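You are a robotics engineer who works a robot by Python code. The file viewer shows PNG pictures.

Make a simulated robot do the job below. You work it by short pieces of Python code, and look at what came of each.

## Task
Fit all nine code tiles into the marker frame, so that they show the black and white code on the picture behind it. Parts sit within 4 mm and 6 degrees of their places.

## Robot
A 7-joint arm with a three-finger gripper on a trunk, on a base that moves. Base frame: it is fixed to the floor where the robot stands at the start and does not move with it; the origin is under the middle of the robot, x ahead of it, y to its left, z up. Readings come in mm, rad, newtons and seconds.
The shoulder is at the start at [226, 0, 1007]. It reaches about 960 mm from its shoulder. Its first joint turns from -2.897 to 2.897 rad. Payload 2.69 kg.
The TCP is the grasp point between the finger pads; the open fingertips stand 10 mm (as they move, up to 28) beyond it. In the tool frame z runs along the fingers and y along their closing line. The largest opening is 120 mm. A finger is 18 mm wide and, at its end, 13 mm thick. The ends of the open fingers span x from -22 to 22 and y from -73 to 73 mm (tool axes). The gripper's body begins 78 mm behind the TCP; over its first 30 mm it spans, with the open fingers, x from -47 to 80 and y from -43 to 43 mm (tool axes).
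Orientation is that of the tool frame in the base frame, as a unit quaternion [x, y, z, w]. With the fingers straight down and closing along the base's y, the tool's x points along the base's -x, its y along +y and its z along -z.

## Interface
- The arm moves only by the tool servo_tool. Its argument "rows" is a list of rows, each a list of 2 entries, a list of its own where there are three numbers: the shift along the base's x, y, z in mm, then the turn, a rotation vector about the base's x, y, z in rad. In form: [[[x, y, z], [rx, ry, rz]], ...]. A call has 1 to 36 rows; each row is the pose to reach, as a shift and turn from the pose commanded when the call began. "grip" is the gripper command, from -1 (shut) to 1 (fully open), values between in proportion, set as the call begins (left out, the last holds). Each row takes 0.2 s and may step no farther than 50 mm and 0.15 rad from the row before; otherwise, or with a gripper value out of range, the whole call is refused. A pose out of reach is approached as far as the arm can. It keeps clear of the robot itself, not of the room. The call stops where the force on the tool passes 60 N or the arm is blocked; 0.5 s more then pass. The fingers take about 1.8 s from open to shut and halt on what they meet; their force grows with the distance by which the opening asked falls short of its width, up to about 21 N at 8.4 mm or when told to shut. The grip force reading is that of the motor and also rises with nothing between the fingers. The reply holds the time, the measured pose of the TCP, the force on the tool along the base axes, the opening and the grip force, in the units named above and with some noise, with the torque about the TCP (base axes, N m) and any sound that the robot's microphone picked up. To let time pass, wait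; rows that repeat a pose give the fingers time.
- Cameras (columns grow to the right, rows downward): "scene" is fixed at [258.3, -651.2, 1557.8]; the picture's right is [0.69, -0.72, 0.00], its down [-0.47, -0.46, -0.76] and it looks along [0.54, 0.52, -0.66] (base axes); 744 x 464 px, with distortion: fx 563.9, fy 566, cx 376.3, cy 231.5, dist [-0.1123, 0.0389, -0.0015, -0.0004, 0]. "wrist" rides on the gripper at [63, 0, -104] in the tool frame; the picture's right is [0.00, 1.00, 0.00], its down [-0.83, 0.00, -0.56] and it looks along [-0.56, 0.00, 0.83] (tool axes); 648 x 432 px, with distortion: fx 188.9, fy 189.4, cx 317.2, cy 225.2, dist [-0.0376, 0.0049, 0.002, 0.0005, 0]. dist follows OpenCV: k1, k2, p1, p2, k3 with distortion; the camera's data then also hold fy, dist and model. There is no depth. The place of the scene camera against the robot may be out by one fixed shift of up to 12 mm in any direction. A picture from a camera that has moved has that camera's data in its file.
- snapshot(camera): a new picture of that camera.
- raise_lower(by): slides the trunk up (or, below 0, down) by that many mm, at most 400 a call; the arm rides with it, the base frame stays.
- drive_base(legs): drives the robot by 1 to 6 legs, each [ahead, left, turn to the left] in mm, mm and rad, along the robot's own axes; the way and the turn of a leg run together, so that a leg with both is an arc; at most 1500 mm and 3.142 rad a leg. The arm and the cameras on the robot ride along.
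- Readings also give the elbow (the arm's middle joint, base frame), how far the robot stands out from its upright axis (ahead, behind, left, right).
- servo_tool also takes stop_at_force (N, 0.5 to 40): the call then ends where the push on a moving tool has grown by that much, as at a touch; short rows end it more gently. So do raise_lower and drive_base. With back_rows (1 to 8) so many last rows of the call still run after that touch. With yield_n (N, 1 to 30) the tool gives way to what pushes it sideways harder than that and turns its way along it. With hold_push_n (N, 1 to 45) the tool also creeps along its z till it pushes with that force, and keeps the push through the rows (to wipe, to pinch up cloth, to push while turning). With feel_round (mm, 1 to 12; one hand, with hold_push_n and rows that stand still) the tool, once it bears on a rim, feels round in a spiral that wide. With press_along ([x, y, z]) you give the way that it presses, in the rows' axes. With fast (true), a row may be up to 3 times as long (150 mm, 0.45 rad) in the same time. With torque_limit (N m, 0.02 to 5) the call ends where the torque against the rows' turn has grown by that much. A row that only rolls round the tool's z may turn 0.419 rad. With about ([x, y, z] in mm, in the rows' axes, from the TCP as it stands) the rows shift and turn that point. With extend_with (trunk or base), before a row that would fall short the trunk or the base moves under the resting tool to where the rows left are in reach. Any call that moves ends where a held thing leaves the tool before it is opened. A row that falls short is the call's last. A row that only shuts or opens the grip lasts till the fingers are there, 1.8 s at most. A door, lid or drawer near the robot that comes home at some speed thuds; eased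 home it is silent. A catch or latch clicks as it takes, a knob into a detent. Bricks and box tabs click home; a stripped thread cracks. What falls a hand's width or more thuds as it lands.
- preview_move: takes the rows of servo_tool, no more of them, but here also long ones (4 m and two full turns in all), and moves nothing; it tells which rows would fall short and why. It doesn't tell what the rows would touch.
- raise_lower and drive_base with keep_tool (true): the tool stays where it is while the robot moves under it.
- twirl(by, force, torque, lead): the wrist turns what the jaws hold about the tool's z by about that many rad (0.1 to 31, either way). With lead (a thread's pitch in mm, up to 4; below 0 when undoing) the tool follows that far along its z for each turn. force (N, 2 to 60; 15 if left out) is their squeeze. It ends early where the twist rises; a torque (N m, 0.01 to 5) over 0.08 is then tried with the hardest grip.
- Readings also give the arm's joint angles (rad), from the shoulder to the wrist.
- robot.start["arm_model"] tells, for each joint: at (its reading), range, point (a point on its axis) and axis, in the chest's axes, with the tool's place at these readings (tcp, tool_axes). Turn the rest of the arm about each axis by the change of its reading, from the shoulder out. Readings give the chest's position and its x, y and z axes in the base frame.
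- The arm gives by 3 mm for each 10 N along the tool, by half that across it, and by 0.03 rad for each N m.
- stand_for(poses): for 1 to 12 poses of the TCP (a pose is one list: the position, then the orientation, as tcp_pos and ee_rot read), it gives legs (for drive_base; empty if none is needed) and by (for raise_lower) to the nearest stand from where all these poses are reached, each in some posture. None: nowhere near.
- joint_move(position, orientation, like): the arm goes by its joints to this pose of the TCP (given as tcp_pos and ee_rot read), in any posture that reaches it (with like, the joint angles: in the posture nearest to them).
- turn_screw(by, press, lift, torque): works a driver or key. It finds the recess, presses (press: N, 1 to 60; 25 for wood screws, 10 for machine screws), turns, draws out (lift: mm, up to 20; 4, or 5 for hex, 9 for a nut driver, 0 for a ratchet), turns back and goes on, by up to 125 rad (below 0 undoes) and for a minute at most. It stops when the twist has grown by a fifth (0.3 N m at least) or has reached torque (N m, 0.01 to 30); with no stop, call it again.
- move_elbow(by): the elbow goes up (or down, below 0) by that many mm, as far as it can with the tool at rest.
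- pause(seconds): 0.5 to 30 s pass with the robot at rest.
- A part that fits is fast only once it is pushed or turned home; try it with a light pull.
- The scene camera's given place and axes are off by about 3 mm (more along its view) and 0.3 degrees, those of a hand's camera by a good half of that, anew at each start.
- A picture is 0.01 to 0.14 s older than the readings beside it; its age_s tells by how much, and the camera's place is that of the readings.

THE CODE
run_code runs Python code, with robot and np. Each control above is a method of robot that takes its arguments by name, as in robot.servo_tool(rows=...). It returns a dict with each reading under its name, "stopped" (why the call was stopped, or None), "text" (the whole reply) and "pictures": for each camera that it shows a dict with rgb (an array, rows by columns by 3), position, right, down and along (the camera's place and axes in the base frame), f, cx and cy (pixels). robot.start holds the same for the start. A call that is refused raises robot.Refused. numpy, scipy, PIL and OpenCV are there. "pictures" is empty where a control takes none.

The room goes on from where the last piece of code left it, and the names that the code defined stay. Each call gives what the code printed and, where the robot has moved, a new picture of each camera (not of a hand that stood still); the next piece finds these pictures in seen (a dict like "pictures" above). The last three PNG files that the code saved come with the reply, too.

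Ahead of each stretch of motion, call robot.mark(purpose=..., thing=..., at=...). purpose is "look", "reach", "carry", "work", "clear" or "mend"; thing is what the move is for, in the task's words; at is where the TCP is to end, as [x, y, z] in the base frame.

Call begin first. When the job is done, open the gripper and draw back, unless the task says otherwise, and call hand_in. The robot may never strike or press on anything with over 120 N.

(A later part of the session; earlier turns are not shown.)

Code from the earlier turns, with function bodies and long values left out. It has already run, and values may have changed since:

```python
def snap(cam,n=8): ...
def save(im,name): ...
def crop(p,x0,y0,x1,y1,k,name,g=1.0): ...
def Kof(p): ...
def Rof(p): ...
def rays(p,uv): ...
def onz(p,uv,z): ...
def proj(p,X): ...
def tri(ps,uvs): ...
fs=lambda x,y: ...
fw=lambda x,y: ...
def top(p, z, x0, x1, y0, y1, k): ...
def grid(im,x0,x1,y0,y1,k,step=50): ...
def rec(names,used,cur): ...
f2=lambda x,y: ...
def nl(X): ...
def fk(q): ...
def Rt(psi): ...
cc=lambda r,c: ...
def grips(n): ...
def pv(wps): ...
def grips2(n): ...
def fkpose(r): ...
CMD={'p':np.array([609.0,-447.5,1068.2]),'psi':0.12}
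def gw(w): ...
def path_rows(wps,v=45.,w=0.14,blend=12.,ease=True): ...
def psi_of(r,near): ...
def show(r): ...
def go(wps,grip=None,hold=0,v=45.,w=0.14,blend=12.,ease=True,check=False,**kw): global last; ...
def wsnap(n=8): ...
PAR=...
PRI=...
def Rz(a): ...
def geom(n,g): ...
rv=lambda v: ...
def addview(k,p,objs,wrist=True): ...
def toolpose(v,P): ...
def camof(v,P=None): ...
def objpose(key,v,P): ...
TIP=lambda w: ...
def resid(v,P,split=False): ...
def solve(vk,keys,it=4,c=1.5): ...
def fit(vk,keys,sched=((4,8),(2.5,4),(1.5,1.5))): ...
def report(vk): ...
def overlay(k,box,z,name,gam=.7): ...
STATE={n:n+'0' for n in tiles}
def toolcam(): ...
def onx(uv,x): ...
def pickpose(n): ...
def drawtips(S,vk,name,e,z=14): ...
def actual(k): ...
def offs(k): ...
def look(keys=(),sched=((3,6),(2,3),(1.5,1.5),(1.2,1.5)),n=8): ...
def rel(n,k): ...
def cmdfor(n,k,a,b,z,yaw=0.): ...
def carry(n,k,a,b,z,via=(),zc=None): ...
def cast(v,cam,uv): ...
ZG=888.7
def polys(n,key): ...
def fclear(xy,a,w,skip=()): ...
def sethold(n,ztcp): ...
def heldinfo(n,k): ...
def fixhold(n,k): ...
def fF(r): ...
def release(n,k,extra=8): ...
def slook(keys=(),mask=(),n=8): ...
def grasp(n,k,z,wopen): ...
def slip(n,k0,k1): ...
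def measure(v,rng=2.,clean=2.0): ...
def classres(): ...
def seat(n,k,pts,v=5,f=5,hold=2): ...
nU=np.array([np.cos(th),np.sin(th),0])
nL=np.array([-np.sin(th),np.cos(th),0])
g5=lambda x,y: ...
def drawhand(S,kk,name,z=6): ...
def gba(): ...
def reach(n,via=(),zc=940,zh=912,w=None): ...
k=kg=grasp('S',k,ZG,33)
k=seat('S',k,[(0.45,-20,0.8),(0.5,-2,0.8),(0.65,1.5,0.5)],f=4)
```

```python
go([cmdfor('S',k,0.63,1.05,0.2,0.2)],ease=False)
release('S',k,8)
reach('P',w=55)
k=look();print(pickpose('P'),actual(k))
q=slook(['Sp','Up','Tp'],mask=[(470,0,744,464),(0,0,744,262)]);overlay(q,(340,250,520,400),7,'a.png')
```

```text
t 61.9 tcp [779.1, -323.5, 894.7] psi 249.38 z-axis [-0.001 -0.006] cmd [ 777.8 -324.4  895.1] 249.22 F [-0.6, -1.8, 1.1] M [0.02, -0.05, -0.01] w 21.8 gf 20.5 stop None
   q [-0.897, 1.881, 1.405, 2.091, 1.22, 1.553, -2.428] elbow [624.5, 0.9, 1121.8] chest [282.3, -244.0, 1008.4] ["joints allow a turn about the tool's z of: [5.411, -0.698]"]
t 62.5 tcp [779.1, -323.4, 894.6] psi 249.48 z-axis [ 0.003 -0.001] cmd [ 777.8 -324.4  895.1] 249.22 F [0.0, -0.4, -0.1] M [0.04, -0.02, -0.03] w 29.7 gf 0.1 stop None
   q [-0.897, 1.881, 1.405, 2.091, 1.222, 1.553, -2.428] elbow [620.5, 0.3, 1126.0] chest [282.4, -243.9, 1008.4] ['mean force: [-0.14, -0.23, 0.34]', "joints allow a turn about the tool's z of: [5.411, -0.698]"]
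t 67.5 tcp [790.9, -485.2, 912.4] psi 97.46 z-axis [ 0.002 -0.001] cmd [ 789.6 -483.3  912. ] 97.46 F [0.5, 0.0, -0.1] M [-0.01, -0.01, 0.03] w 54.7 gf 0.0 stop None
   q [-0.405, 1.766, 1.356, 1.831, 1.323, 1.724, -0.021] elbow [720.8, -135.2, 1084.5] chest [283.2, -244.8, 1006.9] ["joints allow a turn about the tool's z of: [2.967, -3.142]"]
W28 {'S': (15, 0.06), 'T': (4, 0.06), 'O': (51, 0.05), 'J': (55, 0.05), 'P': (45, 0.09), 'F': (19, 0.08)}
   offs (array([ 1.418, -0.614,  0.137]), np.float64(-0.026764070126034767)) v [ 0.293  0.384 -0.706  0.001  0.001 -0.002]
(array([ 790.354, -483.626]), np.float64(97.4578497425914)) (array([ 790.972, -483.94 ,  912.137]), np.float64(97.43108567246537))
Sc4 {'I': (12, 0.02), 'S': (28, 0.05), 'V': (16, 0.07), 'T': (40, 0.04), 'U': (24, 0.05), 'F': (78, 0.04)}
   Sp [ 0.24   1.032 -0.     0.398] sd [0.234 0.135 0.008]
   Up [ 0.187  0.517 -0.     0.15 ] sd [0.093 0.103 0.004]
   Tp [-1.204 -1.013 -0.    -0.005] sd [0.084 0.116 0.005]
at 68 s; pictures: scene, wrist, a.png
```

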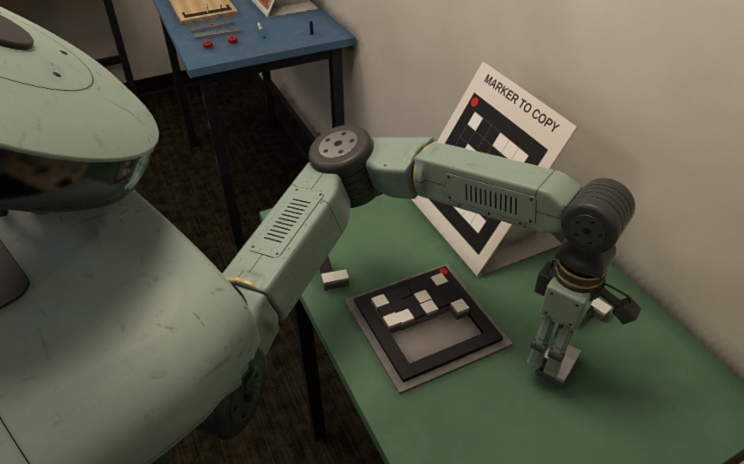

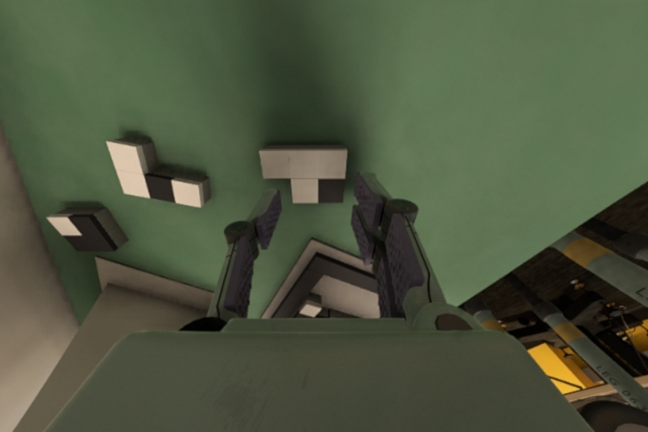

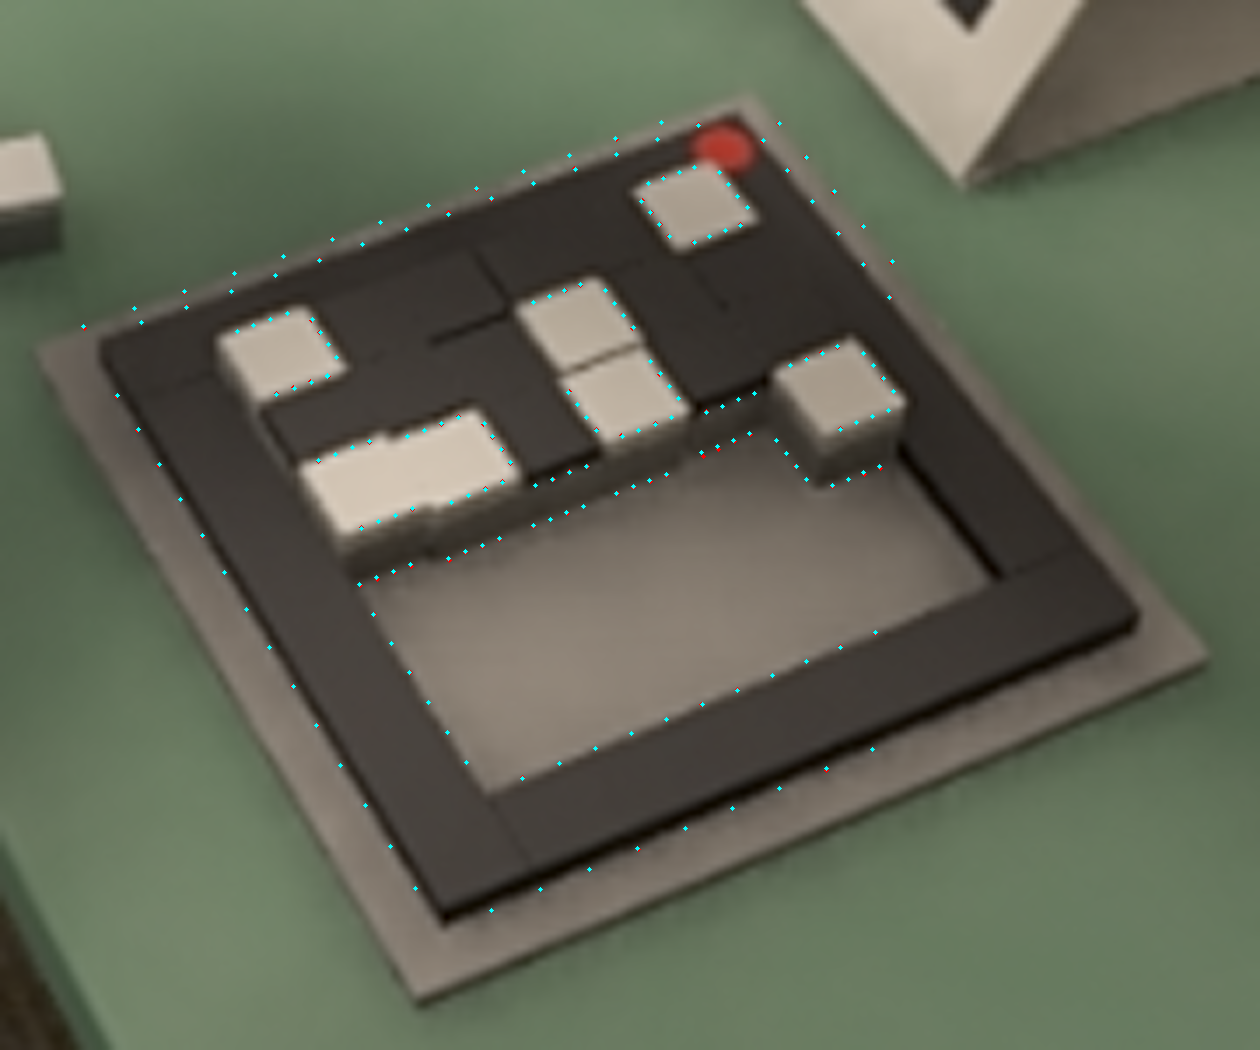

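```python
k=kg=grasp('P',k,ZG-.3,55)
assert 42<last['gripper_width']<44.5 and last['grasp_force']>10
carry('P',k,2.5,-5,23.5,zc=938)
k=look();print(rel('P',k));slip('P',kg,k)
```

```text
t 68.6 tcp [789.3, -483.5, 888.5] psi 97.54 z-axis [ 0.002 -0.001] cmd [ 788.9 -483.   888.7] 97.48 F [-0.1, 0.2, -0.4] M [0.02, -0.01, 0.0] w 54.7 gf 0.1 stop None
   q [-0.414, 1.738, 1.393, 1.857, 1.358, 1.693, -0.03] elbow [721.0, -133.7, 1072.9] chest [283.2, -244.8, 1006.9] ["joints allow a turn about the tool's z of: [2.967, -3.142]"]
t 69.8 tcp [789.3, -483.6, 888.5] psi 97.54 z-axis [ 0.002 -0.001] cmd [ 788.9 -483.   888.7] 97.48 F [0.5, 0.3, 0.8] M [0.01, 0.0, 0.02] w 43.3 gf 14.7 stop None
   q [-0.412, 1.738, 1.393, 1.857, 1.358, 1.693, -0.03] elbow [721.0, -133.7, 1072.9] chest [283.2, -244.8, 1006.9] ['mean force: [-0.17, 0.08, -0.02]', "joints allow a turn about the tool's z of: [2.967, -3.142]"]
W29 {'S': (3, 0.12), 'O': (45, 0.07), 'J': (55, 0.05), 'P': (40, 0.06), 'F': (15, 0.06)}
   Ph [-14.509  -6.63   -4.71  -38.979   0.006  -0.001] sd [0.149 0.151 0.004 0.199 0.01  0.005]
   offs (array([ 1.493, -0.369,  0.156]), np.float64(0.062277979825864804)) v [ 0.682  0.104  0.074 -0.     0.001 -0.001]
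[-0.272  0.029  0.    -0.007  0.    -0.   ] [0.064 0.047 0.001 0.107 0.002 0.002]
tile z over table -0.01 tilt [ 0.003 -0.005] tcp (array([ 790.429, -483.382,  888.856]), np.float64(97.54691324289587))
[-0.12 -0.12  0.07  0.14  0.08  0.15  0.01  0.01  0.01 -0.02 -0.04 -0.06 -0.13 -0.11  0.03  0.04 -0.1  -0.09  0.01 -0.01 -0.06  0.03  0.05  0.07  0.05  0.03
  0.03  0.02  0.02 -0.01 -0.08 -0.02  0.05 -0.06 -0.09 -0.09 -0.08  0.11  0.1  -0.07]
t 74.7 tcp [698.5, -325.0, 918.0] psi 249.54 z-axis [0.002 0.004] cmd [ 696.9 -324.   918.3] 249.54 F [0.6, -0.1, 0.6] M [0.02, 0.0, -0.01] w 43.3 gf 14.8 stop None
   q [-0.993, 1.906, 1.246, 2.3, 1.108, 1.58, -2.576] elbow [589.8, 20.1, 1139.4] chest [282.9, -244.2, 1007.0] ["joints allow a turn about the tool's z of: [5.76, -0.524]"]
W30 {'I': (12, 0.17), 'S': (22, 0.06), 'V': (12, 0.09), 'T': (16, 0.21), 'U': (28, 0.19), 'J': (63, 0.04), 'P': (28, 0.09), 'F': (60, 0.04)}
   offs (array([ 1.696, -0.223,  0.088]), np.float64(0.11548788030748369)) v [-0.276  1.154 -0.215 -0.     0.002 -0.   ]
[ 2.595 -4.78  23.467  0.054 -0.125  0.074]
edge shifts px [ 0.01  0.02 -0.05 -0.04 -0.04 -0.07  0.15  0.2   0.3   0.08 -0.09 -0.06 -0.05 -0.04  0.04  0.02  0.03  0.03 -0.03 -0.06 -0.06 -0.08 -0.03  0.01  0.04  0.11
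  0.02  0.07]
at 75 s; pictures: scene, wrist
```

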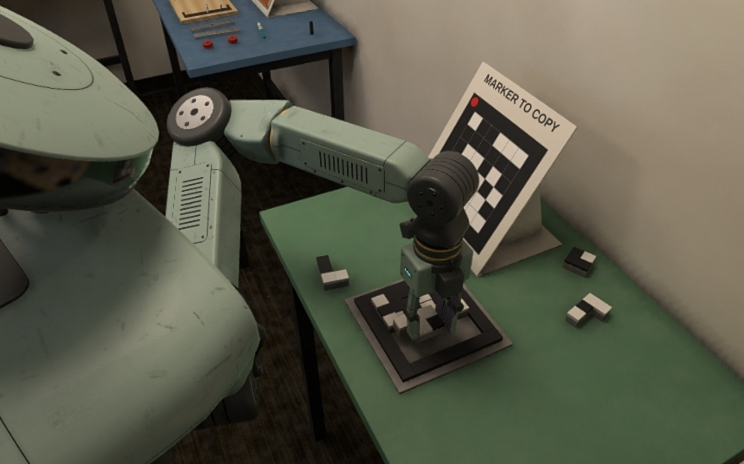

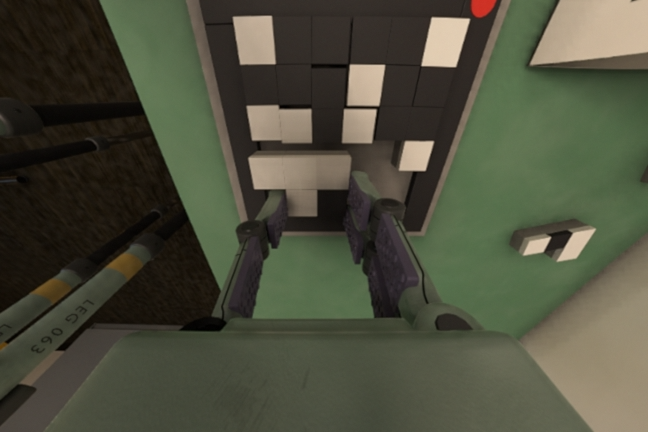

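```python
def newkey(n,x=None):
    old=STATE[n];key=n+'q%d'%len(PAR);PAR[key]=PAR[old].copy() if x is None else np.array(x,float);PRI[key]=(PAR[key].copy(),np.array([.7,.7,.008]));STATE[n]=key;return key
ks=[newkey('T',[-1.2,1.15,0]),newkey('U'),newkey('V'),newkey('I'),newkey('S')]
k=seat('P',k,[(2,-4.5,9),(-0.6,-2.5,1.0),(-0.75,2.1,0.7),(-0.75,2.1,0.3)],f=5)
sd=fit([k],['v'+k]+ks,((2,3),(1.2,1.5)))
for n in 'TUVISP': print(n,rel(n,k))
```

```text
t 76.8 tcp [696.5, -316.7, 896.1] psi 249.48 z-axis [ 0.001 -0.002] cmd [ 696.2 -316.4  895.1] 249.48 F [1.6, -2.4, 0.5] M [-0.05, -0.08, 0.02] w 43.3 gf 14.9 stop None
   q [-1.018, 1.881, 1.295, 2.339, 1.162, 1.543, -2.569] elbow [589.0, 28.7, 1126.9] chest [283.0, -244.3, 1007.0] ['mean force: [1.83, -1.98, 0.27]', "joints allow a turn about the tool's z of: [5.585, -0.524]"]
W31 {'I': (12, 0.13), 'S': (22, 0.06), 'V': (8, 0.07), 'T': (12, 0.1), 'U': (24, 0.18), 'J': (65, 0.05), 'P': (24, 0.05), 'F': (63, 0.08)}
   offs (array([ 1.555, -0.473,  0.392]), np.float64(0.06668693768179423)) v [ 0.825  0.045 -0.333 -0.    -0.    -0.001]
rel [-0.721  1.798  0.55  -0.049  0.126 -0.024] force a,b,z [ 2.405 -1.218  0.27 ]
edge shifts px [ 0.06  0.01 -0.04 -0.03 -0.03 -0.06 -0.18 -0.13 -0.02  0.02 -0.03  0.    0.03 -0.01 -0.02  0.    0.01  0.01 -0.02 -0.06 -0.07 -0.08  0.05  0.02]
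T [-1.208  1.26  -0.     0.002  0.     0.   ]
U [ 0.311  0.576 -0.    -0.021  0.     0.   ]
V [-0.597  1.305 -0.     0.106  0.     0.   ]
I [-0.338  0.63  -0.    -0.029  0.     0.   ]
S [ 0.178  1.012 -0.     0.6    0.     0.   ]
P [-0.726  1.863  0.593 -0.072  0.126 -0.007]
at 77 s; pictures: scene, wrist
```

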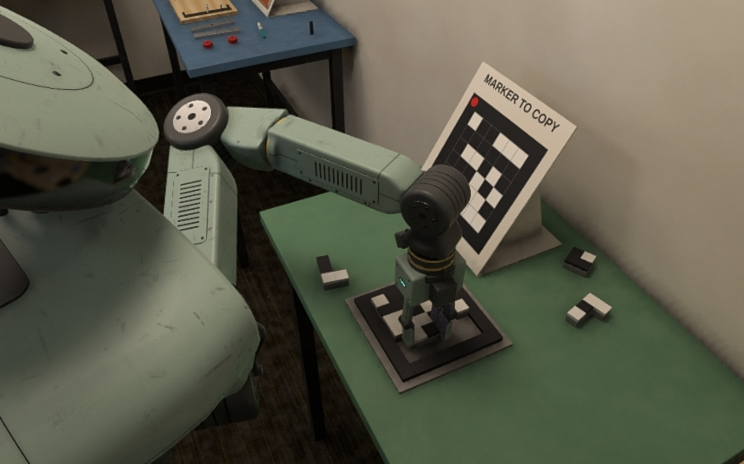

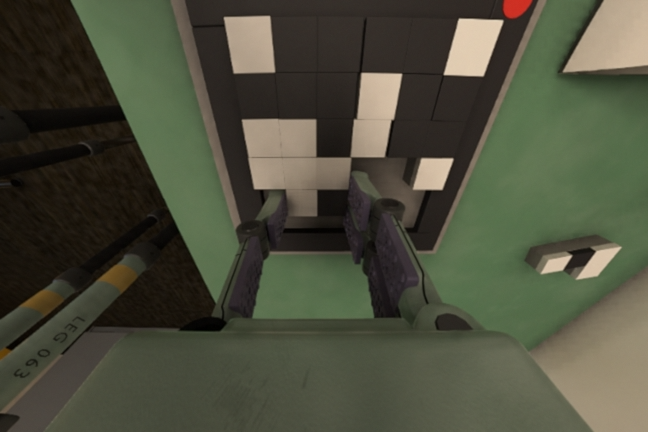

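```python
go([(CMD['p']+0.2*nU-0.05*nL+[0,0,-.45],CMD['psi'])],ease=False)
release('P',k,8)
reach('J',w=77,zh=910)
k=look();print(pickpose('J'),actual(k))
q=slook(['Pp',STATE['T'],STATE['S']],mask=[(480,0,744,464),(0,0,744,262)]);overlay(q,(340,250,520,400),7,'a.png')
```

```text
t 77.3 tcp [698.2, -317.2, 893.6] psi 249.48 z-axis [0.002 0.001] cmd [ 696.3 -316.5  894.6] 249.48 F [0.0, -1.0, -0.1] M [-0.05, 0.0, -0.04] w 43.3 gf 14.9 stop None
   q [-1.014, 1.881, 1.3, 2.337, 1.162, 1.545, -2.569] elbow [586.4, 30.1, 1129.3] chest [282.9, -244.1, 1007.0] ["joints allow a turn about the tool's z of: [5.585, -0.524]"]
t 77.9 tcp [697.4, -316.1, 894.6] psi 249.48 z-axis [0.002 0.001] cmd [ 696.3 -316.5  894.6] 249.48 F [0.5, 0.1, 0.6] M [0.01, 0.0, 0.01] w 51.8 gf 0.1 stop None
   q [-1.018, 1.88, 1.299, 2.34, 1.162, 1.545, -2.569] elbow [591.3, 30.4, 1124.1] chest [282.9, -244.1, 1007.0] ['mean force: [0.22, -0.51, 0.01]', "joints allow a turn about the tool's z of: [5.585, -0.524]"]
t 80.3 tcp [924.4, -471.5, 909.6] psi 264.49 z-axis [-0.003  0.003] cmd [ 922.  -471.1  910. ] 264.6 F [0.9, 0.9, 0.3] M [-0.03, -0.03, -0.01] w 76.8 gf 0.0 stop None
   q [-0.297, 1.899, 1.607, 1.354, 1.241, 1.611, -2.529] elbow [720.1, -176.7, 1123.4] chest [282.9, -244.0, 1006.9] ["joints allow a turn about the tool's z of: [5.585, -0.524]"]
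W32 {'O': (48, 0.05), 'J': (56, 0.07), 'F': (26, 0.05)}
   offs (array([2.518, 0.338, 0.32 ]), np.float64(-0.03834371171222983)) v [ 0.15  -0.305  0.027 -0.     0.003 -0.001]
(array([ 922.814, -471.384]), np.float64(264.6043081109735)) (array([ 924.531, -470.746,  910.32 ]), np.float64(264.56596439926125))
Sc5 {'I': (12, 0.03), 'S': (32, 0.06), 'V': (8, 0.05), 'T': (26, 0.05), 'U': (24, 0.06), 'P': (47, 0.05), 'F': (88, 0.04)}
   Pp [-0.604  1.792 -0.     0.134] sd [0.104 0.09  0.004]
   Tq57 [-1.223  1.166 -0.    -0.096] sd [0.084 0.102 0.005]
   Sq61 [-0.063  0.973 -0.     0.868] sd [0.113 0.121 0.004]
at 80 s; pictures: scene, wrist, a.png
```

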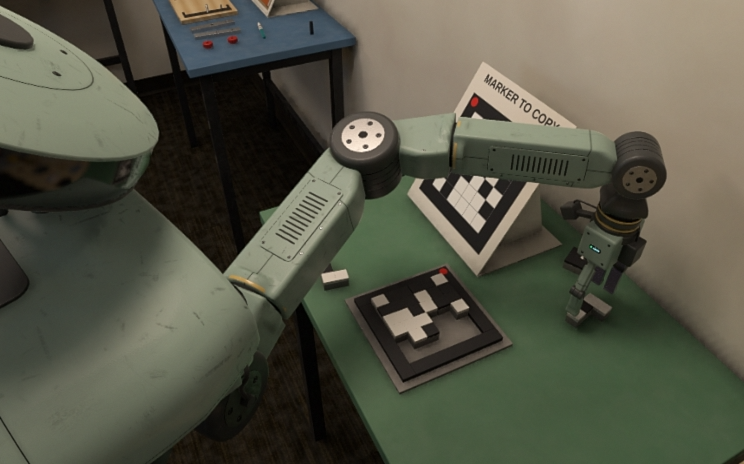

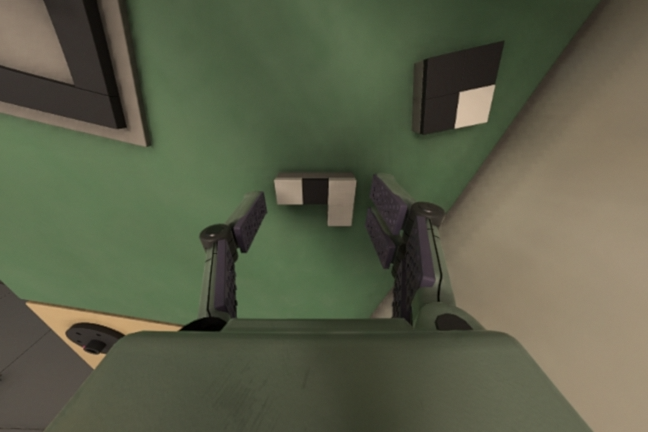

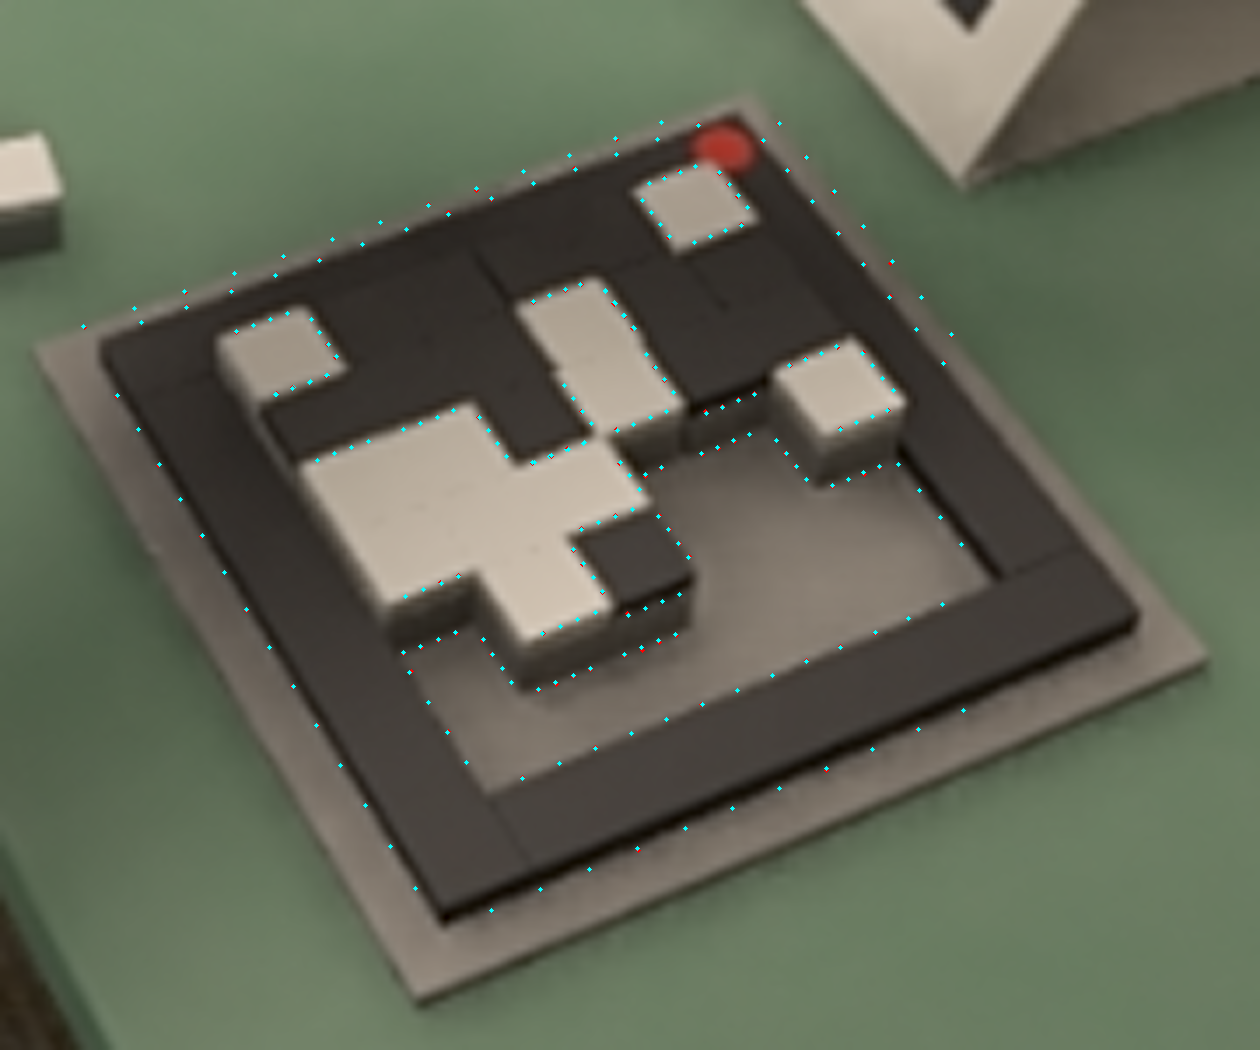

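```python
k=kg=grasp('J',k,886.6,77)
assert 64<last['gripper_width']<66.5 and last['grasp_force']>10
carry('J',k,-1.8,0.6,23.5,zc=936)
k=look();print(rel('J',k));slip('J',kg,k)
gba();print(rel('J',k),rel('P',k),PAR['Jh'],PRI['Jh'][0])
```

```text
t 81.6 tcp [921.1, -472.7, 886.2] psi 264.49 z-axis [0.    0.003] cmd [ 920.3 -471.7  886.9] 264.64 F [0.2, 0.2, -1.2] M [-0.02, 0.01, -0.02] w 76.8 gf 0.1 stop None
   q [-0.307, 1.873, 1.63, 1.393, 1.264, 1.571, -2.546] elbow [719.5, -173.8, 1113.1] chest [282.9, -244.1, 1006.8] ["joints allow a turn about the tool's z of: [5.585, -0.524]"]
t 82.7 tcp [921.1, -472.7, 886.4] psi 264.81 z-axis [-0.001  0.002] cmd [ 920.3 -471.7  886.9] 264.64 F [0.2, -0.2, 1.2] M [-0.02, 0.0, 0.04] w 65.2 gf 18.6 stop None
   q [-0.305, 1.873, 1.63, 1.391, 1.264, 1.571, -2.552] elbow [719.5, -173.8, 1113.1] chest [282.9, -244.1, 1006.8] ['mean force: [-0.17, 0.22, 0.16]', "joints allow a turn about the tool's z of: [5.585, -0.524]"]
W33 {'O': (48, 0.03), 'J': (43, 0.04), 'F': (15, 0.07)}
   Jh [  4.234   5.12   -1.576 -36.669  -0.011  -0.003] sd [0.203 0.224 0.006 0.277 0.01  0.005]
   offs (array([ 1.643, -0.024, -0.256]), np.float64(0.2009238653694183)) v [ 0.39   0.117  0.338 -0.     0.    -0.002]
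[-0.225 -0.011  0.     0.027 -0.     0.   ] [0.091 0.053 0.002 0.13  0.002 0.002]
tile z over table 0.02 tilt [ 0.136 -0.004] tcp (array([ 921.939, -471.746,  886.643]), np.float64(264.84355687369646))
[-0.14 -0.07  0.06 -0.06  0.06  0.04  0.02  0.08 -0.11 -0.15 -0.22 -0.23  0.02  0.06 -0.   -0.02  0.14  0.16  0.17  0.02  0.02  0.01  0.    0.04  0.07  0.01
  0.04 -0.06 -0.1  -0.09 -0.11  0.09  0.15  0.04 -0.07 -0.16 -0.    0.23 -0.01  0.04  0.03 -0.01 -0.04]
t 88.8 tcp [679.9, -332.3, 915.7] psi 69.64 z-axis [ 0.001 -0.002] cmd [ 677.3 -331.9  916.4] 69.39 F [-0.8, 0.3, 0.1] M [0.01, -0.01, 0.02] w 65.2 gf 18.5 stop None
   q [-0.949, 1.808, 1.192, 2.356, 1.136, 1.658, 0.456] elbow [608.1, 20.6, 1106.3] chest [282.8, -244.1, 1007.2] ["joints allow a turn about the tool's z of: [2.618, -3.665]"]
W34 {'I': (16, 0.03), 'V': (12, 0.18), 'T': (20, 0.07), 'L': (6, 0.04), 'O': (15, 0.03), 'U': (1, 0.03), 'J': (25, 0.05), 'P': (19, 0.13), 'F': (44, 0.07)}
   offs (array([ 0.946, -0.587, -0.328]), np.float64(0.4483670832874225)) v [-1.083  0.082  0.374 -0.     0.001 -0.001]
[-2.287 -0.199 23.432  0.247  0.08  -0.028]
edge shifts px [-0.1  -0.09 -0.06 -0.06 -0.01 -0.03 -0.02  0.04  0.11  0.16  0.2  -0.02 -0.04 -0.02 -0.05 -0.07 -0.02 -0.05 -0.12 -0.09 -0.7  -0.8  -0.48 -0.79]
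g [849.939  22.002   0.335   0.195  19.515   5.631   6.022   8.065  66.267  87.996  99.601] F [ 730.24  -294.356   -0.356] mount [ 1.456  0.201  0.66  -0.002 -0.001  0.001]
[-2.273 -0.162 23.337  0.218  0.107 -0.117] [-0.593  1.701 -0.     0.018  0.     0.   ] [  4.26    5.367  -1.571 -36.746  -0.001  -0.   ] [  4.275   5.349  -1.57  -36.762  -0.     -0.002]
at 89 s; pictures: scene, wrist
```

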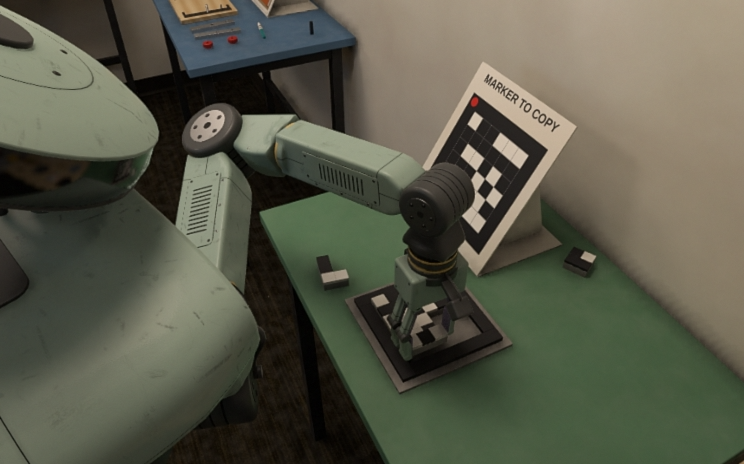

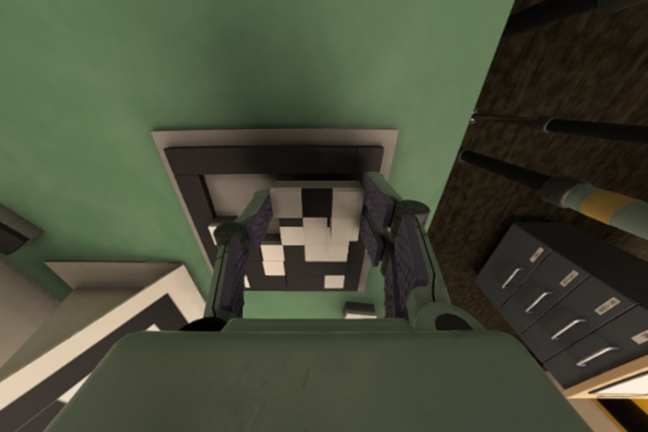

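```python
k=seat('J',k,[(-1.7,0.3,16.5),(-0.05,0.7,10.5)],f=3,hold=1)
```

```text
t 90.1 tcp [680.9, -332.7, 903.7] psi 69.22 z-axis [0. 0.] cmd [ 679.7 -331.9  903.6] 69.17 F [-0.6, 0.3, -0.4] M [-0.02, 0.01, 0.0] w 65.2 gf 18.4 stop None
   q [-0.946, 1.792, 1.227, 2.363, 1.169, 1.644, 0.466] elbow [611.6, 19.6, 1100.0] chest [282.9, -244.1, 1007.1] ["joints allow a turn about the tool's z of: [2.618, -3.665]"]
W35 {'I': (16, 0.14), 'V': (12, 0.08), 'T': (19, 0.12), 'L': (1, 0.02), 'O': (12, 0.04), 'U': (1, 0.03), 'J': (26, 0.05), 'P': (21, 0.21), 'F': (45, 0.07)}
   offs (array([ 0.882, -0.775,  0.078]), np.float64(0.10344515200240778)) v [-0.502  0.167 -0.18  -0.001 -0.    -0.001]
rel [-0.047  0.554 10.968 -0.362  0.057 -0.06 ] force a,b,z [-0.667  0.072 -0.4  ]
edge shifts px [-0.09 -0.04 -0.07 -0.06 -0.01 -0.03 -0.02  0.04 -1.   -1.05  0.12  0.14  0.17 -0.05 -0.05 -0.05 -0.06 -0.03 -0.06 -0.08 -0.08 -0.76 -0.77 -0.46 -0.74]
at 90 s; pictures: scene, wrist
```

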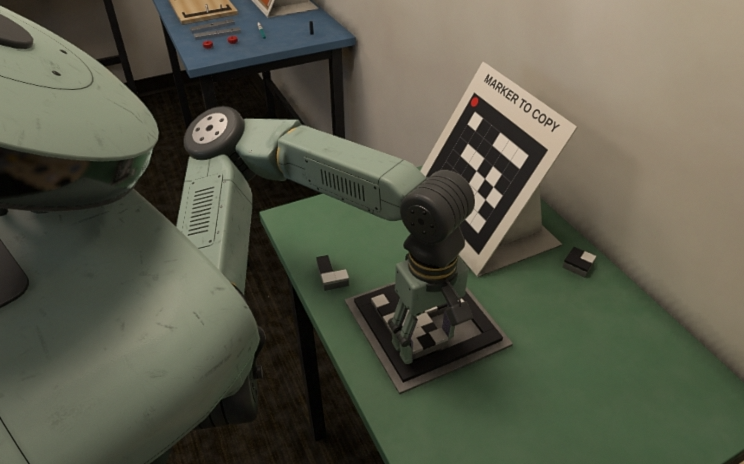

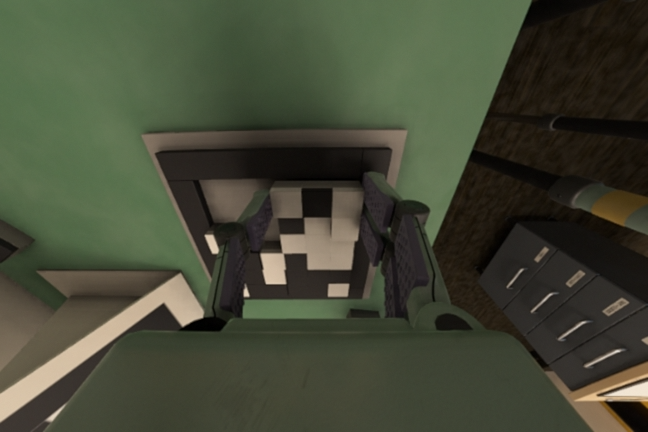

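```python
k=seat('J',k,[(0.1,0.6,9.5,-.1),(0.1,0.6,5,-.1),(-0.7,0.5,1.0,-.1),(-0.7,0.5,0.2,-.1)],f=4)
```

```text
t 91.5 tcp [678.9, -333.6, 893.9] psi 69.64 z-axis [ 0.003 -0.001] cmd [ 679.1 -331.7  892.8] 69.43 F [1.0, 0.5, 1.1] M [0.02, -0.06, 0.01] w 65.2 gf 18.1 stop None
   q [-0.949, 1.782, 1.253, 2.379, 1.196, 1.628, 0.454] elbow [613.7, 23.6, 1095.0] chest [282.9, -244.1, 1007.1] ['mean force: [0.5, 0.02, 0.19]', "joints allow a turn about the tool's z of: [2.618, -3.491]"]
W36 {'I': (16, 0.08), 'S': (3, 0.05), 'V': (12, 0.1), 'T': (17, 0.19), 'O': (2, 0.19), 'J': (24, 0.12), 'P': (24, 0.26), 'F': (45, 0.07)}
   offs (array([ 0.78 , -0.493, -0.023]), np.float64(0.24896727381153028)) v [ 0.928  0.76  -0.889 -0.001 -0.001 -0.002]
rel [-0.866  0.708  0.079  0.046  0.247 -0.093] force a,b,z [0.462 0.193 0.19 ]
edge shifts px [-0.1  -0.05 -0.07 -0.06 -0.08 -0.09 -0.09 -0.02 -0.61 -0.65 -0.57  0.38 -0.07 -0.06 -0.08 -0.09 -0.03 -0.06 -0.04 -0.09 -0.59 -0.61 -0.26 -0.53]
at 92 s; pictures: scene, wrist
```

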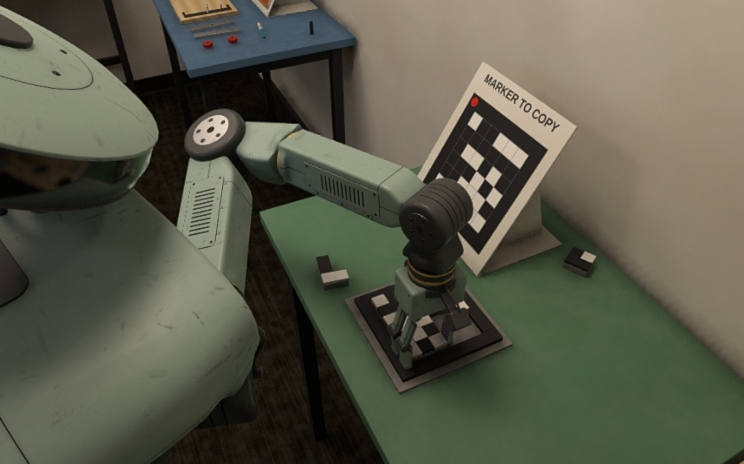

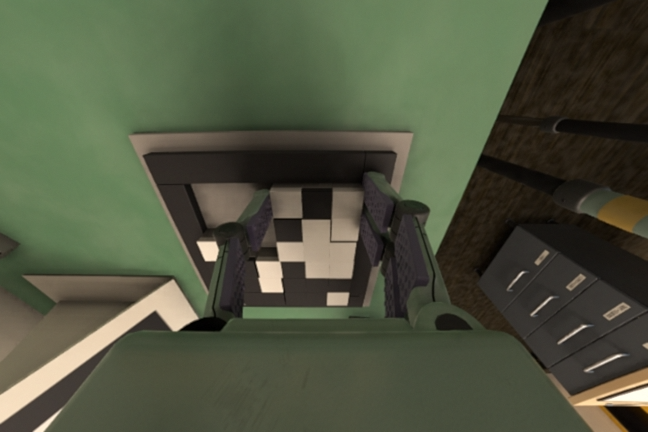

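```python
release('J',k,8)
kp=newkey('P')
reach('L',w=33)
k=look();print(pickpose('L'),actual(k))
q=slook(['Jp',kp,STATE['S']],mask=[(0,0,352,464)]);overlay(q,(340,250,520,400),7,'a.png')
```

```text
t 92.3 tcp [678.9, -333.6, 893.9] psi 69.64 z-axis [ 0.003 -0.001] cmd [ 679.1 -331.7  892.8] 69.43 F [-0.3, 0.2, -0.1] M [-0.01, 0.0, -0.02] w 73.6 gf 0.0 stop None
   q [-0.949, 1.782, 1.253, 2.381, 1.196, 1.628, 0.454] elbow [613.7, 23.6, 1095.0] chest [282.9, -244.1, 1007.1] ['mean force: [-0.08, -0.16, 0.47]', "joints allow a turn about the tool's z of: [2.618, -3.491]"]
t 92.9 tcp [680.5, -332.9, 914.4] psi 69.80 z-axis [ 0.003 -0.001] cmd [ 679.1 -331.7  914.8] 69.43 F [0.3, -0.5, 0.8] M [0.0, 0.01, 0.02] w 73.6 gf 0.1 stop None
   q [-0.949, 1.805, 1.197, 2.354, 1.143, 1.656, 0.461] elbow [607.1, 18.6, 1102.9] chest [282.9, -244.1, 1007.1] ["joints allow a turn about the tool's z of: [2.618, -3.665]"]
t 95.0 tcp [692.4, -98.8, 912.2] psi 59.85 z-axis [-0.004 -0.002] cmd [690.5 -98.5 912. ] 59.78 F [-0.3, -0.1, 0.1] M [0.02, 0.0, 0.04] w 33.1 gf 0.0 stop None
   q [-1.6, 1.752, 1.227, 2.262, 1.206, 1.714, 1.381] elbow [405.3, 109.2, 1085.4] chest [283.0, -244.2, 1007.4] ["joints allow a turn about the tool's z of: [1.571, -1.222]"]
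W37 {'I': (17, 0.04), 'S': (1, 0.13), 'L': (35, 0.09), 'U': (23, 0.05), 'F': (17, 0.05)}
   offs (array([ 1.563, -0.135,  0.269]), np.float64(0.15908061671049722)) v [ 0.644  0.502  0.557  0.     0.002 -0.001]
(array([691.309, -98.762]), np.float64(59.784520449025734)) (array([692.072, -98.598, 912.269]), np.float64(59.94360106573623))
Sc6 {'I': (12, 0.04), 'S': (32, 0.05), 'V': (8, 0.03), 'T': (26, 0.05), 'U': (24, 0.05), 'J': (28, 0.02), 'P': (19, 0.04), 'F': (94, 0.03)}
   Jp [-0.622  0.71  -0.     0.051] sd [0.084 0.138 0.005]
   Pq71 [-0.105  1.859 -0.     0.051] sd [0.115 0.151 0.006]
   Sq61 [-0.022  1.068 -0.     0.831] sd [0.113 0.12  0.004]
at 95 s; pictures: scene, wrist, a.png
```

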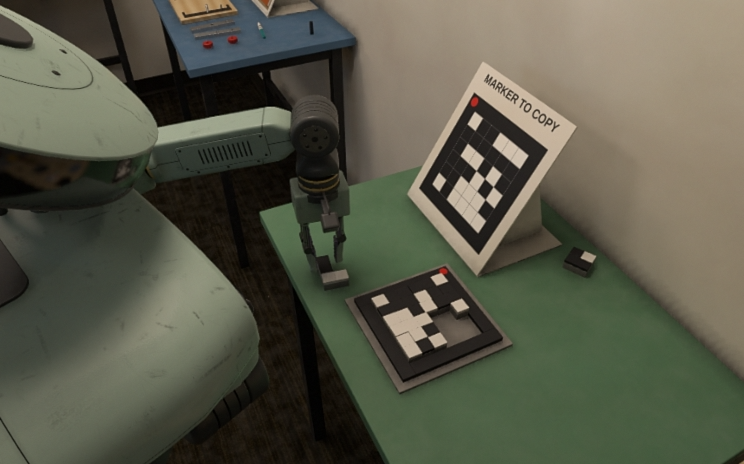

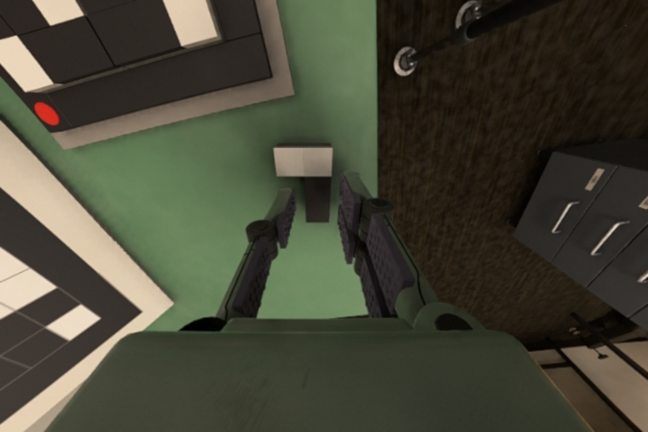

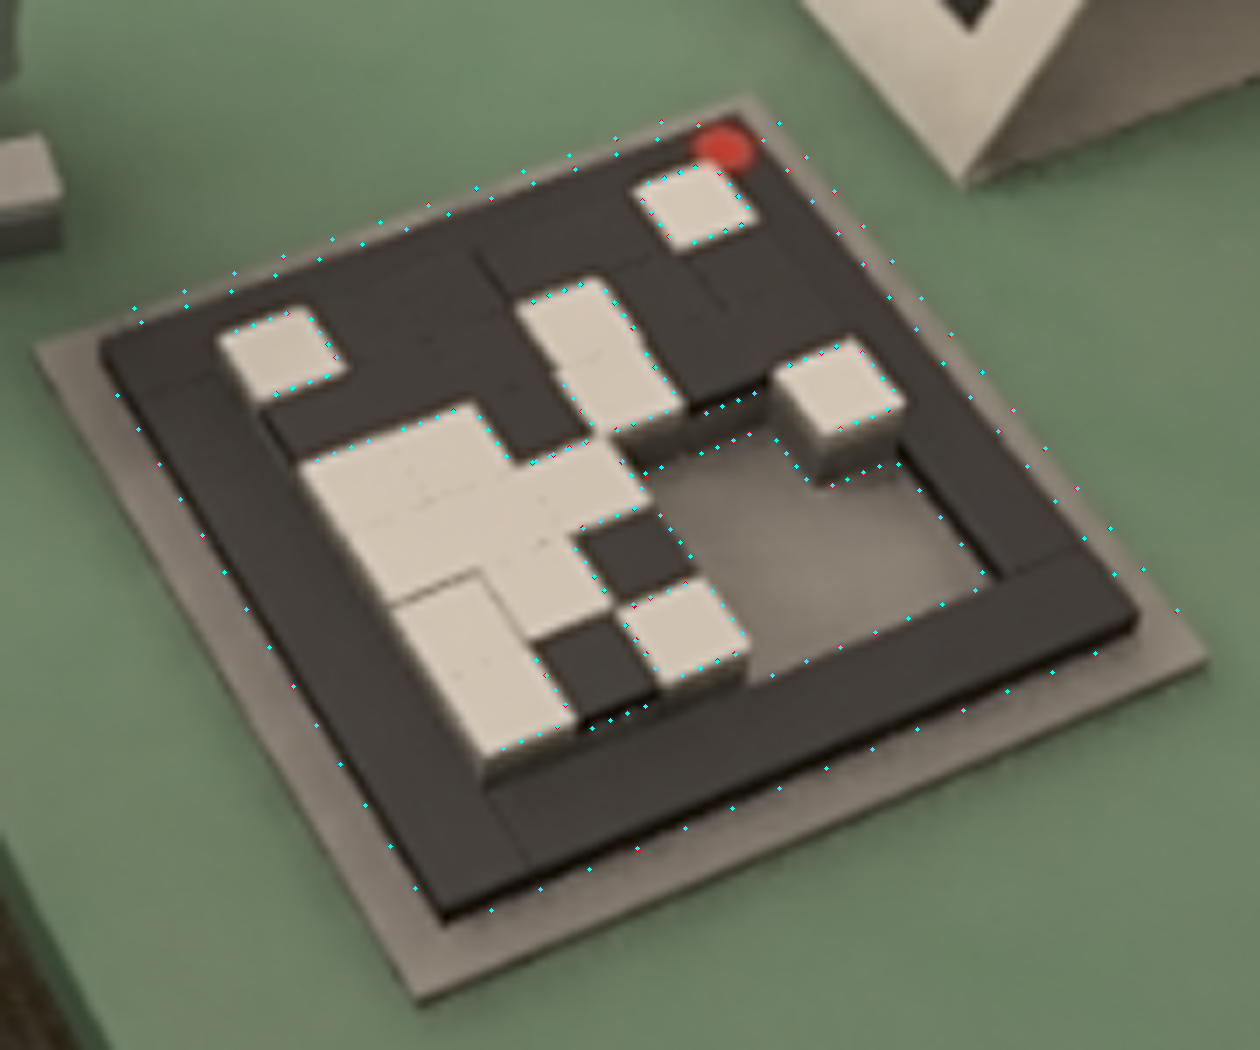

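```python
k=kg=grasp('L',k,ZG,33)
assert 20.5<last['gripper_width']<22.5 and last['grasp_force']>10
carry('L',k,0.4,0.2,23.5,zc=938)
k=look();print(rel('L',k));slip('L',kg,k)
```

```text
t 96.0 tcp [690.4, -97.5, 888.5] psi 59.85 z-axis [-0.004 -0.   ] cmd [689.7 -98.6 889. ] 59.63 F [0.0, 0.6, 0.8] M [0.04, 0.02, 0.01] w 33.1 gf 0.1 stop None
   q [-1.607, 1.724, 1.279, 2.292, 1.258, 1.686, 1.374] elbow [401.7, 113.2, 1073.1] chest [282.9, -244.1, 1007.4] ["joints allow a turn about the tool's z of: [1.571, -1.571]"]
t 97.2 tcp [690.4, -97.6, 888.5] psi 59.85 z-axis [-0.004 -0.   ] cmd [689.7 -98.6 889. ] 59.63 F [-0.8, 0.1, -0.2] M [0.0, -0.01, -0.01] w 21.6 gf 21.0 stop None
   q [-1.607, 1.724, 1.279, 2.292, 1.258, 1.686, 1.374] elbow [402.9, 112.8, 1072.4] chest [282.9, -244.1, 1007.4] ['mean force: [-0.23, 0.12, 0.06]', "joints allow a turn about the tool's z of: [1.571, -1.571]"]
W38 {'I': (15, 0.03), 'L': (27, 0.04), 'U': (8, 0.01), 'F': (16, 0.05)}
   Lh [ -7.18   -5.594  -3.148 -39.018   0.002  -0.002] sd [0.171 0.215 0.003 0.244 0.011 0.004]
   offs (array([ 0.717, -0.077,  0.134]), np.float64(0.3986583273081692)) v [ 0.012 -0.621  0.026 -0.     0.     0.   ]
[ 0.407  0.027 -0.004  0.065  0.    -0.   ] [0.073 0.064 0.002 0.119 0.002 0.002]
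tile z over table 0.04 tilt [-0.022 -0.22 ] tcp (array([690.462, -98.704, 889.134]), np.float64(60.02409597479266))
[ 0.04  0.03 -0.01 -0.03 -0.19 -0.33  0.06 -0.03  0.02  0.03  0.02  0.03  0.04  0.04 -0.05 -0.01  0.05  0.04 -0.09 -0.14 -0.03 -0.05  0.04  0.06  0.05  0.06
  0.15]
t 100.8 tcp [741.5, -357.2, 917.4] psi 159.38 z-axis [ 0.005 -0.005] cmd [ 740.2 -356.8  918.5] 159.44 F [0.7, 0.0, 0.3] M [-0.02, 0.02, 0.0] w 21.6 gf 19.6 stop None
   q [-0.845, 1.892, 1.312, 2.155, 1.164, 1.595, -0.997] elbow [632.9, -12.2, 1130.1] chest [283.0, -244.1, 1006.6] ["joints allow a turn about the tool's z of: [4.014, -2.094]"]
W39 {'I': (8, 0.07), 'S': (22, 0.11), 'T': (7, 0.1), 'L': (19, 0.05), 'U': (24, 0.1), 'J': (19, 0.05), 'F': (64, 0.08)}
   offs (array([ 0.839, -0.594, -0.327]), np.float64(0.17515921844764648)) v [-0.329 -0.079  0.279 -0.     0.002  0.002]
[ 0.735 -0.26  23.052 -0.223  0.054 -0.181]
edge shifts px [-0.08 -0.11 -0.17 -0.15 -0.03 -0.15  0.01  0.01 -0.   -0.03 -0.04 -0.   -0.01 -0.04 -0.02  0.02  0.04  0.02  0.02]
at 101 s; pictures: scene, wrist
```

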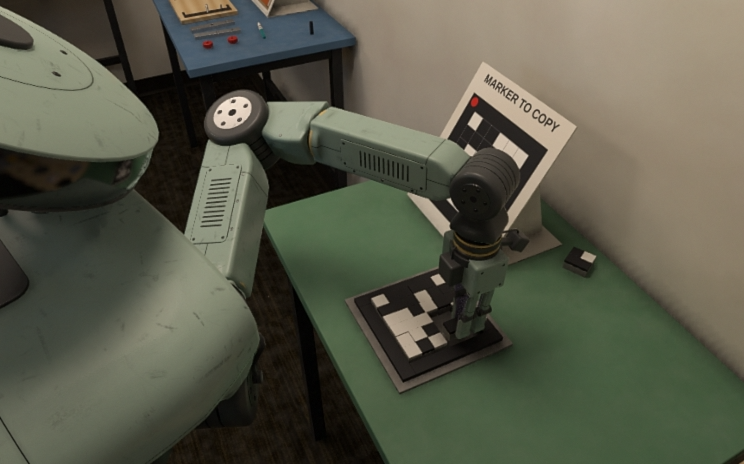

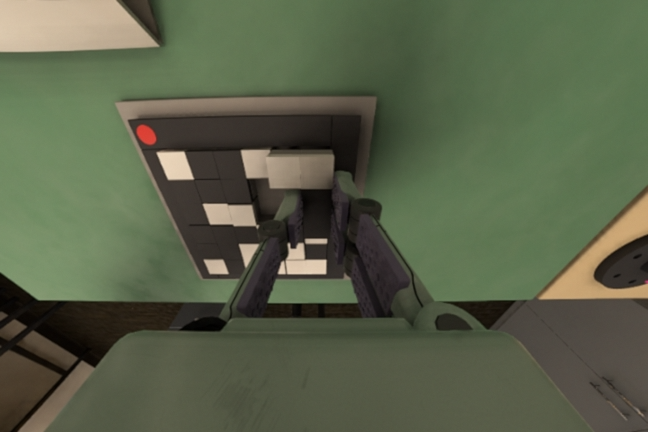

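```python
k=seat('L',k,[(0.5,-0.1,17),(-0.35,0.4,10.8)],f=3,hold=1)
x=rel('L',k)
if abs(x[0]+.35)<.6 and abs(x[1]-.4)<.6 and abs(x[3])<.5 and not last['stopped']:
    k=seat('L',k,[(-0.35,0.4,9),(-0.35,0.4,5),(0.85,-0.85,1.0),(0.85,-0.85,0.2)],f=4)
```

```text
t 102.0 tcp [741.5, -355.5, 906.2] psi 159.38 z-axis [ 0.005 -0.005] cmd [ 739.4 -355.8  906.2] 159.66 F [0.0, -0.1, 0.0] M [-0.01, 0.02, -0.01] w 21.6 gf 20.7 stop None
   q [-0.846, 1.88, 1.335, 2.171, 1.189, 1.578, -1.0] elbow [634.8, -9.1, 1125.5] chest [282.9, -244.1, 1006.7] ["joints allow a turn about the tool's z of: [4.014, -2.094]"]
W40 {'I': (7, 0.02), 'S': (21, 0.16), 'T': (8, 0.06), 'L': (21, 0.06), 'U': (27, 0.06), 'J': (22, 0.09), 'P': (1, 0.17), 'F': (63, 0.1)}
   offs (array([ 1.254, -0.542,  0.124]), np.float64(-0.1236455305120785)) v [-0.402 -0.314  0.466  0.     0.001  0.001]
rel [ 0.058  0.563 11.257 -0.299  0.084 -0.153] force a,b,z [ 0.035 -0.094  0.   ]
edge shifts px [-0.06 -0.08 -0.13 -0.13 -0.02 -0.17  0.    0.05  0.06  0.05 -0.   -0.05 -0.04 -0.01 -0.01 -0.05 -0.04  0.03  0.03  0.   -0.  ]
t 103.4 tcp [741.7, -357.4, 894.2] psi 159.96 z-axis [-0.002  0.002] cmd [ 739.7 -357.5  895.2] 159.96 F [-0.2, 0.3, -0.2] M [0.0, 0.04, -0.01] w 21.6 gf 20.4 stop None
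   q [-0.836, 1.874, 1.365, 2.176, 1.204, 1.566, -1.016] elbow [634.5, -13.6, 1118.8] chest [282.9, -244.1, 1006.7] ['mean force: [0.25, 0.23, 0.0]', "joints allow a turn about the tool's z of: [4.014, -2.094]"]
W41 {'I': (8, 0.03), 'S': (30, 0.13), 'T': (9, 0.04), 'L': (16, 0.06), 'U': (30, 0.07), 'J': (22, 0.07), 'F': (62, 0.08)}
   offs (array([ 0.932, -0.109,  0.268]), np.float64(0.04093265111291089)) v [-0.099 -0.334  0.275 -0.001  0.    -0.001]
rel [ 0.276 -0.492  0.309  0.165 -0.34   0.025] force a,b,z [0.154 0.303 0.   ]
edge shifts px [-0.06 -0.09 -0.15 -0.15 -0.05 -0.19 -0.02 -0.01 -0.01 -0.03 -0.06 -0.05 -0.01 -0.01 -0.07 -0.12]
at 103 s; pictures: scene, wrist
```

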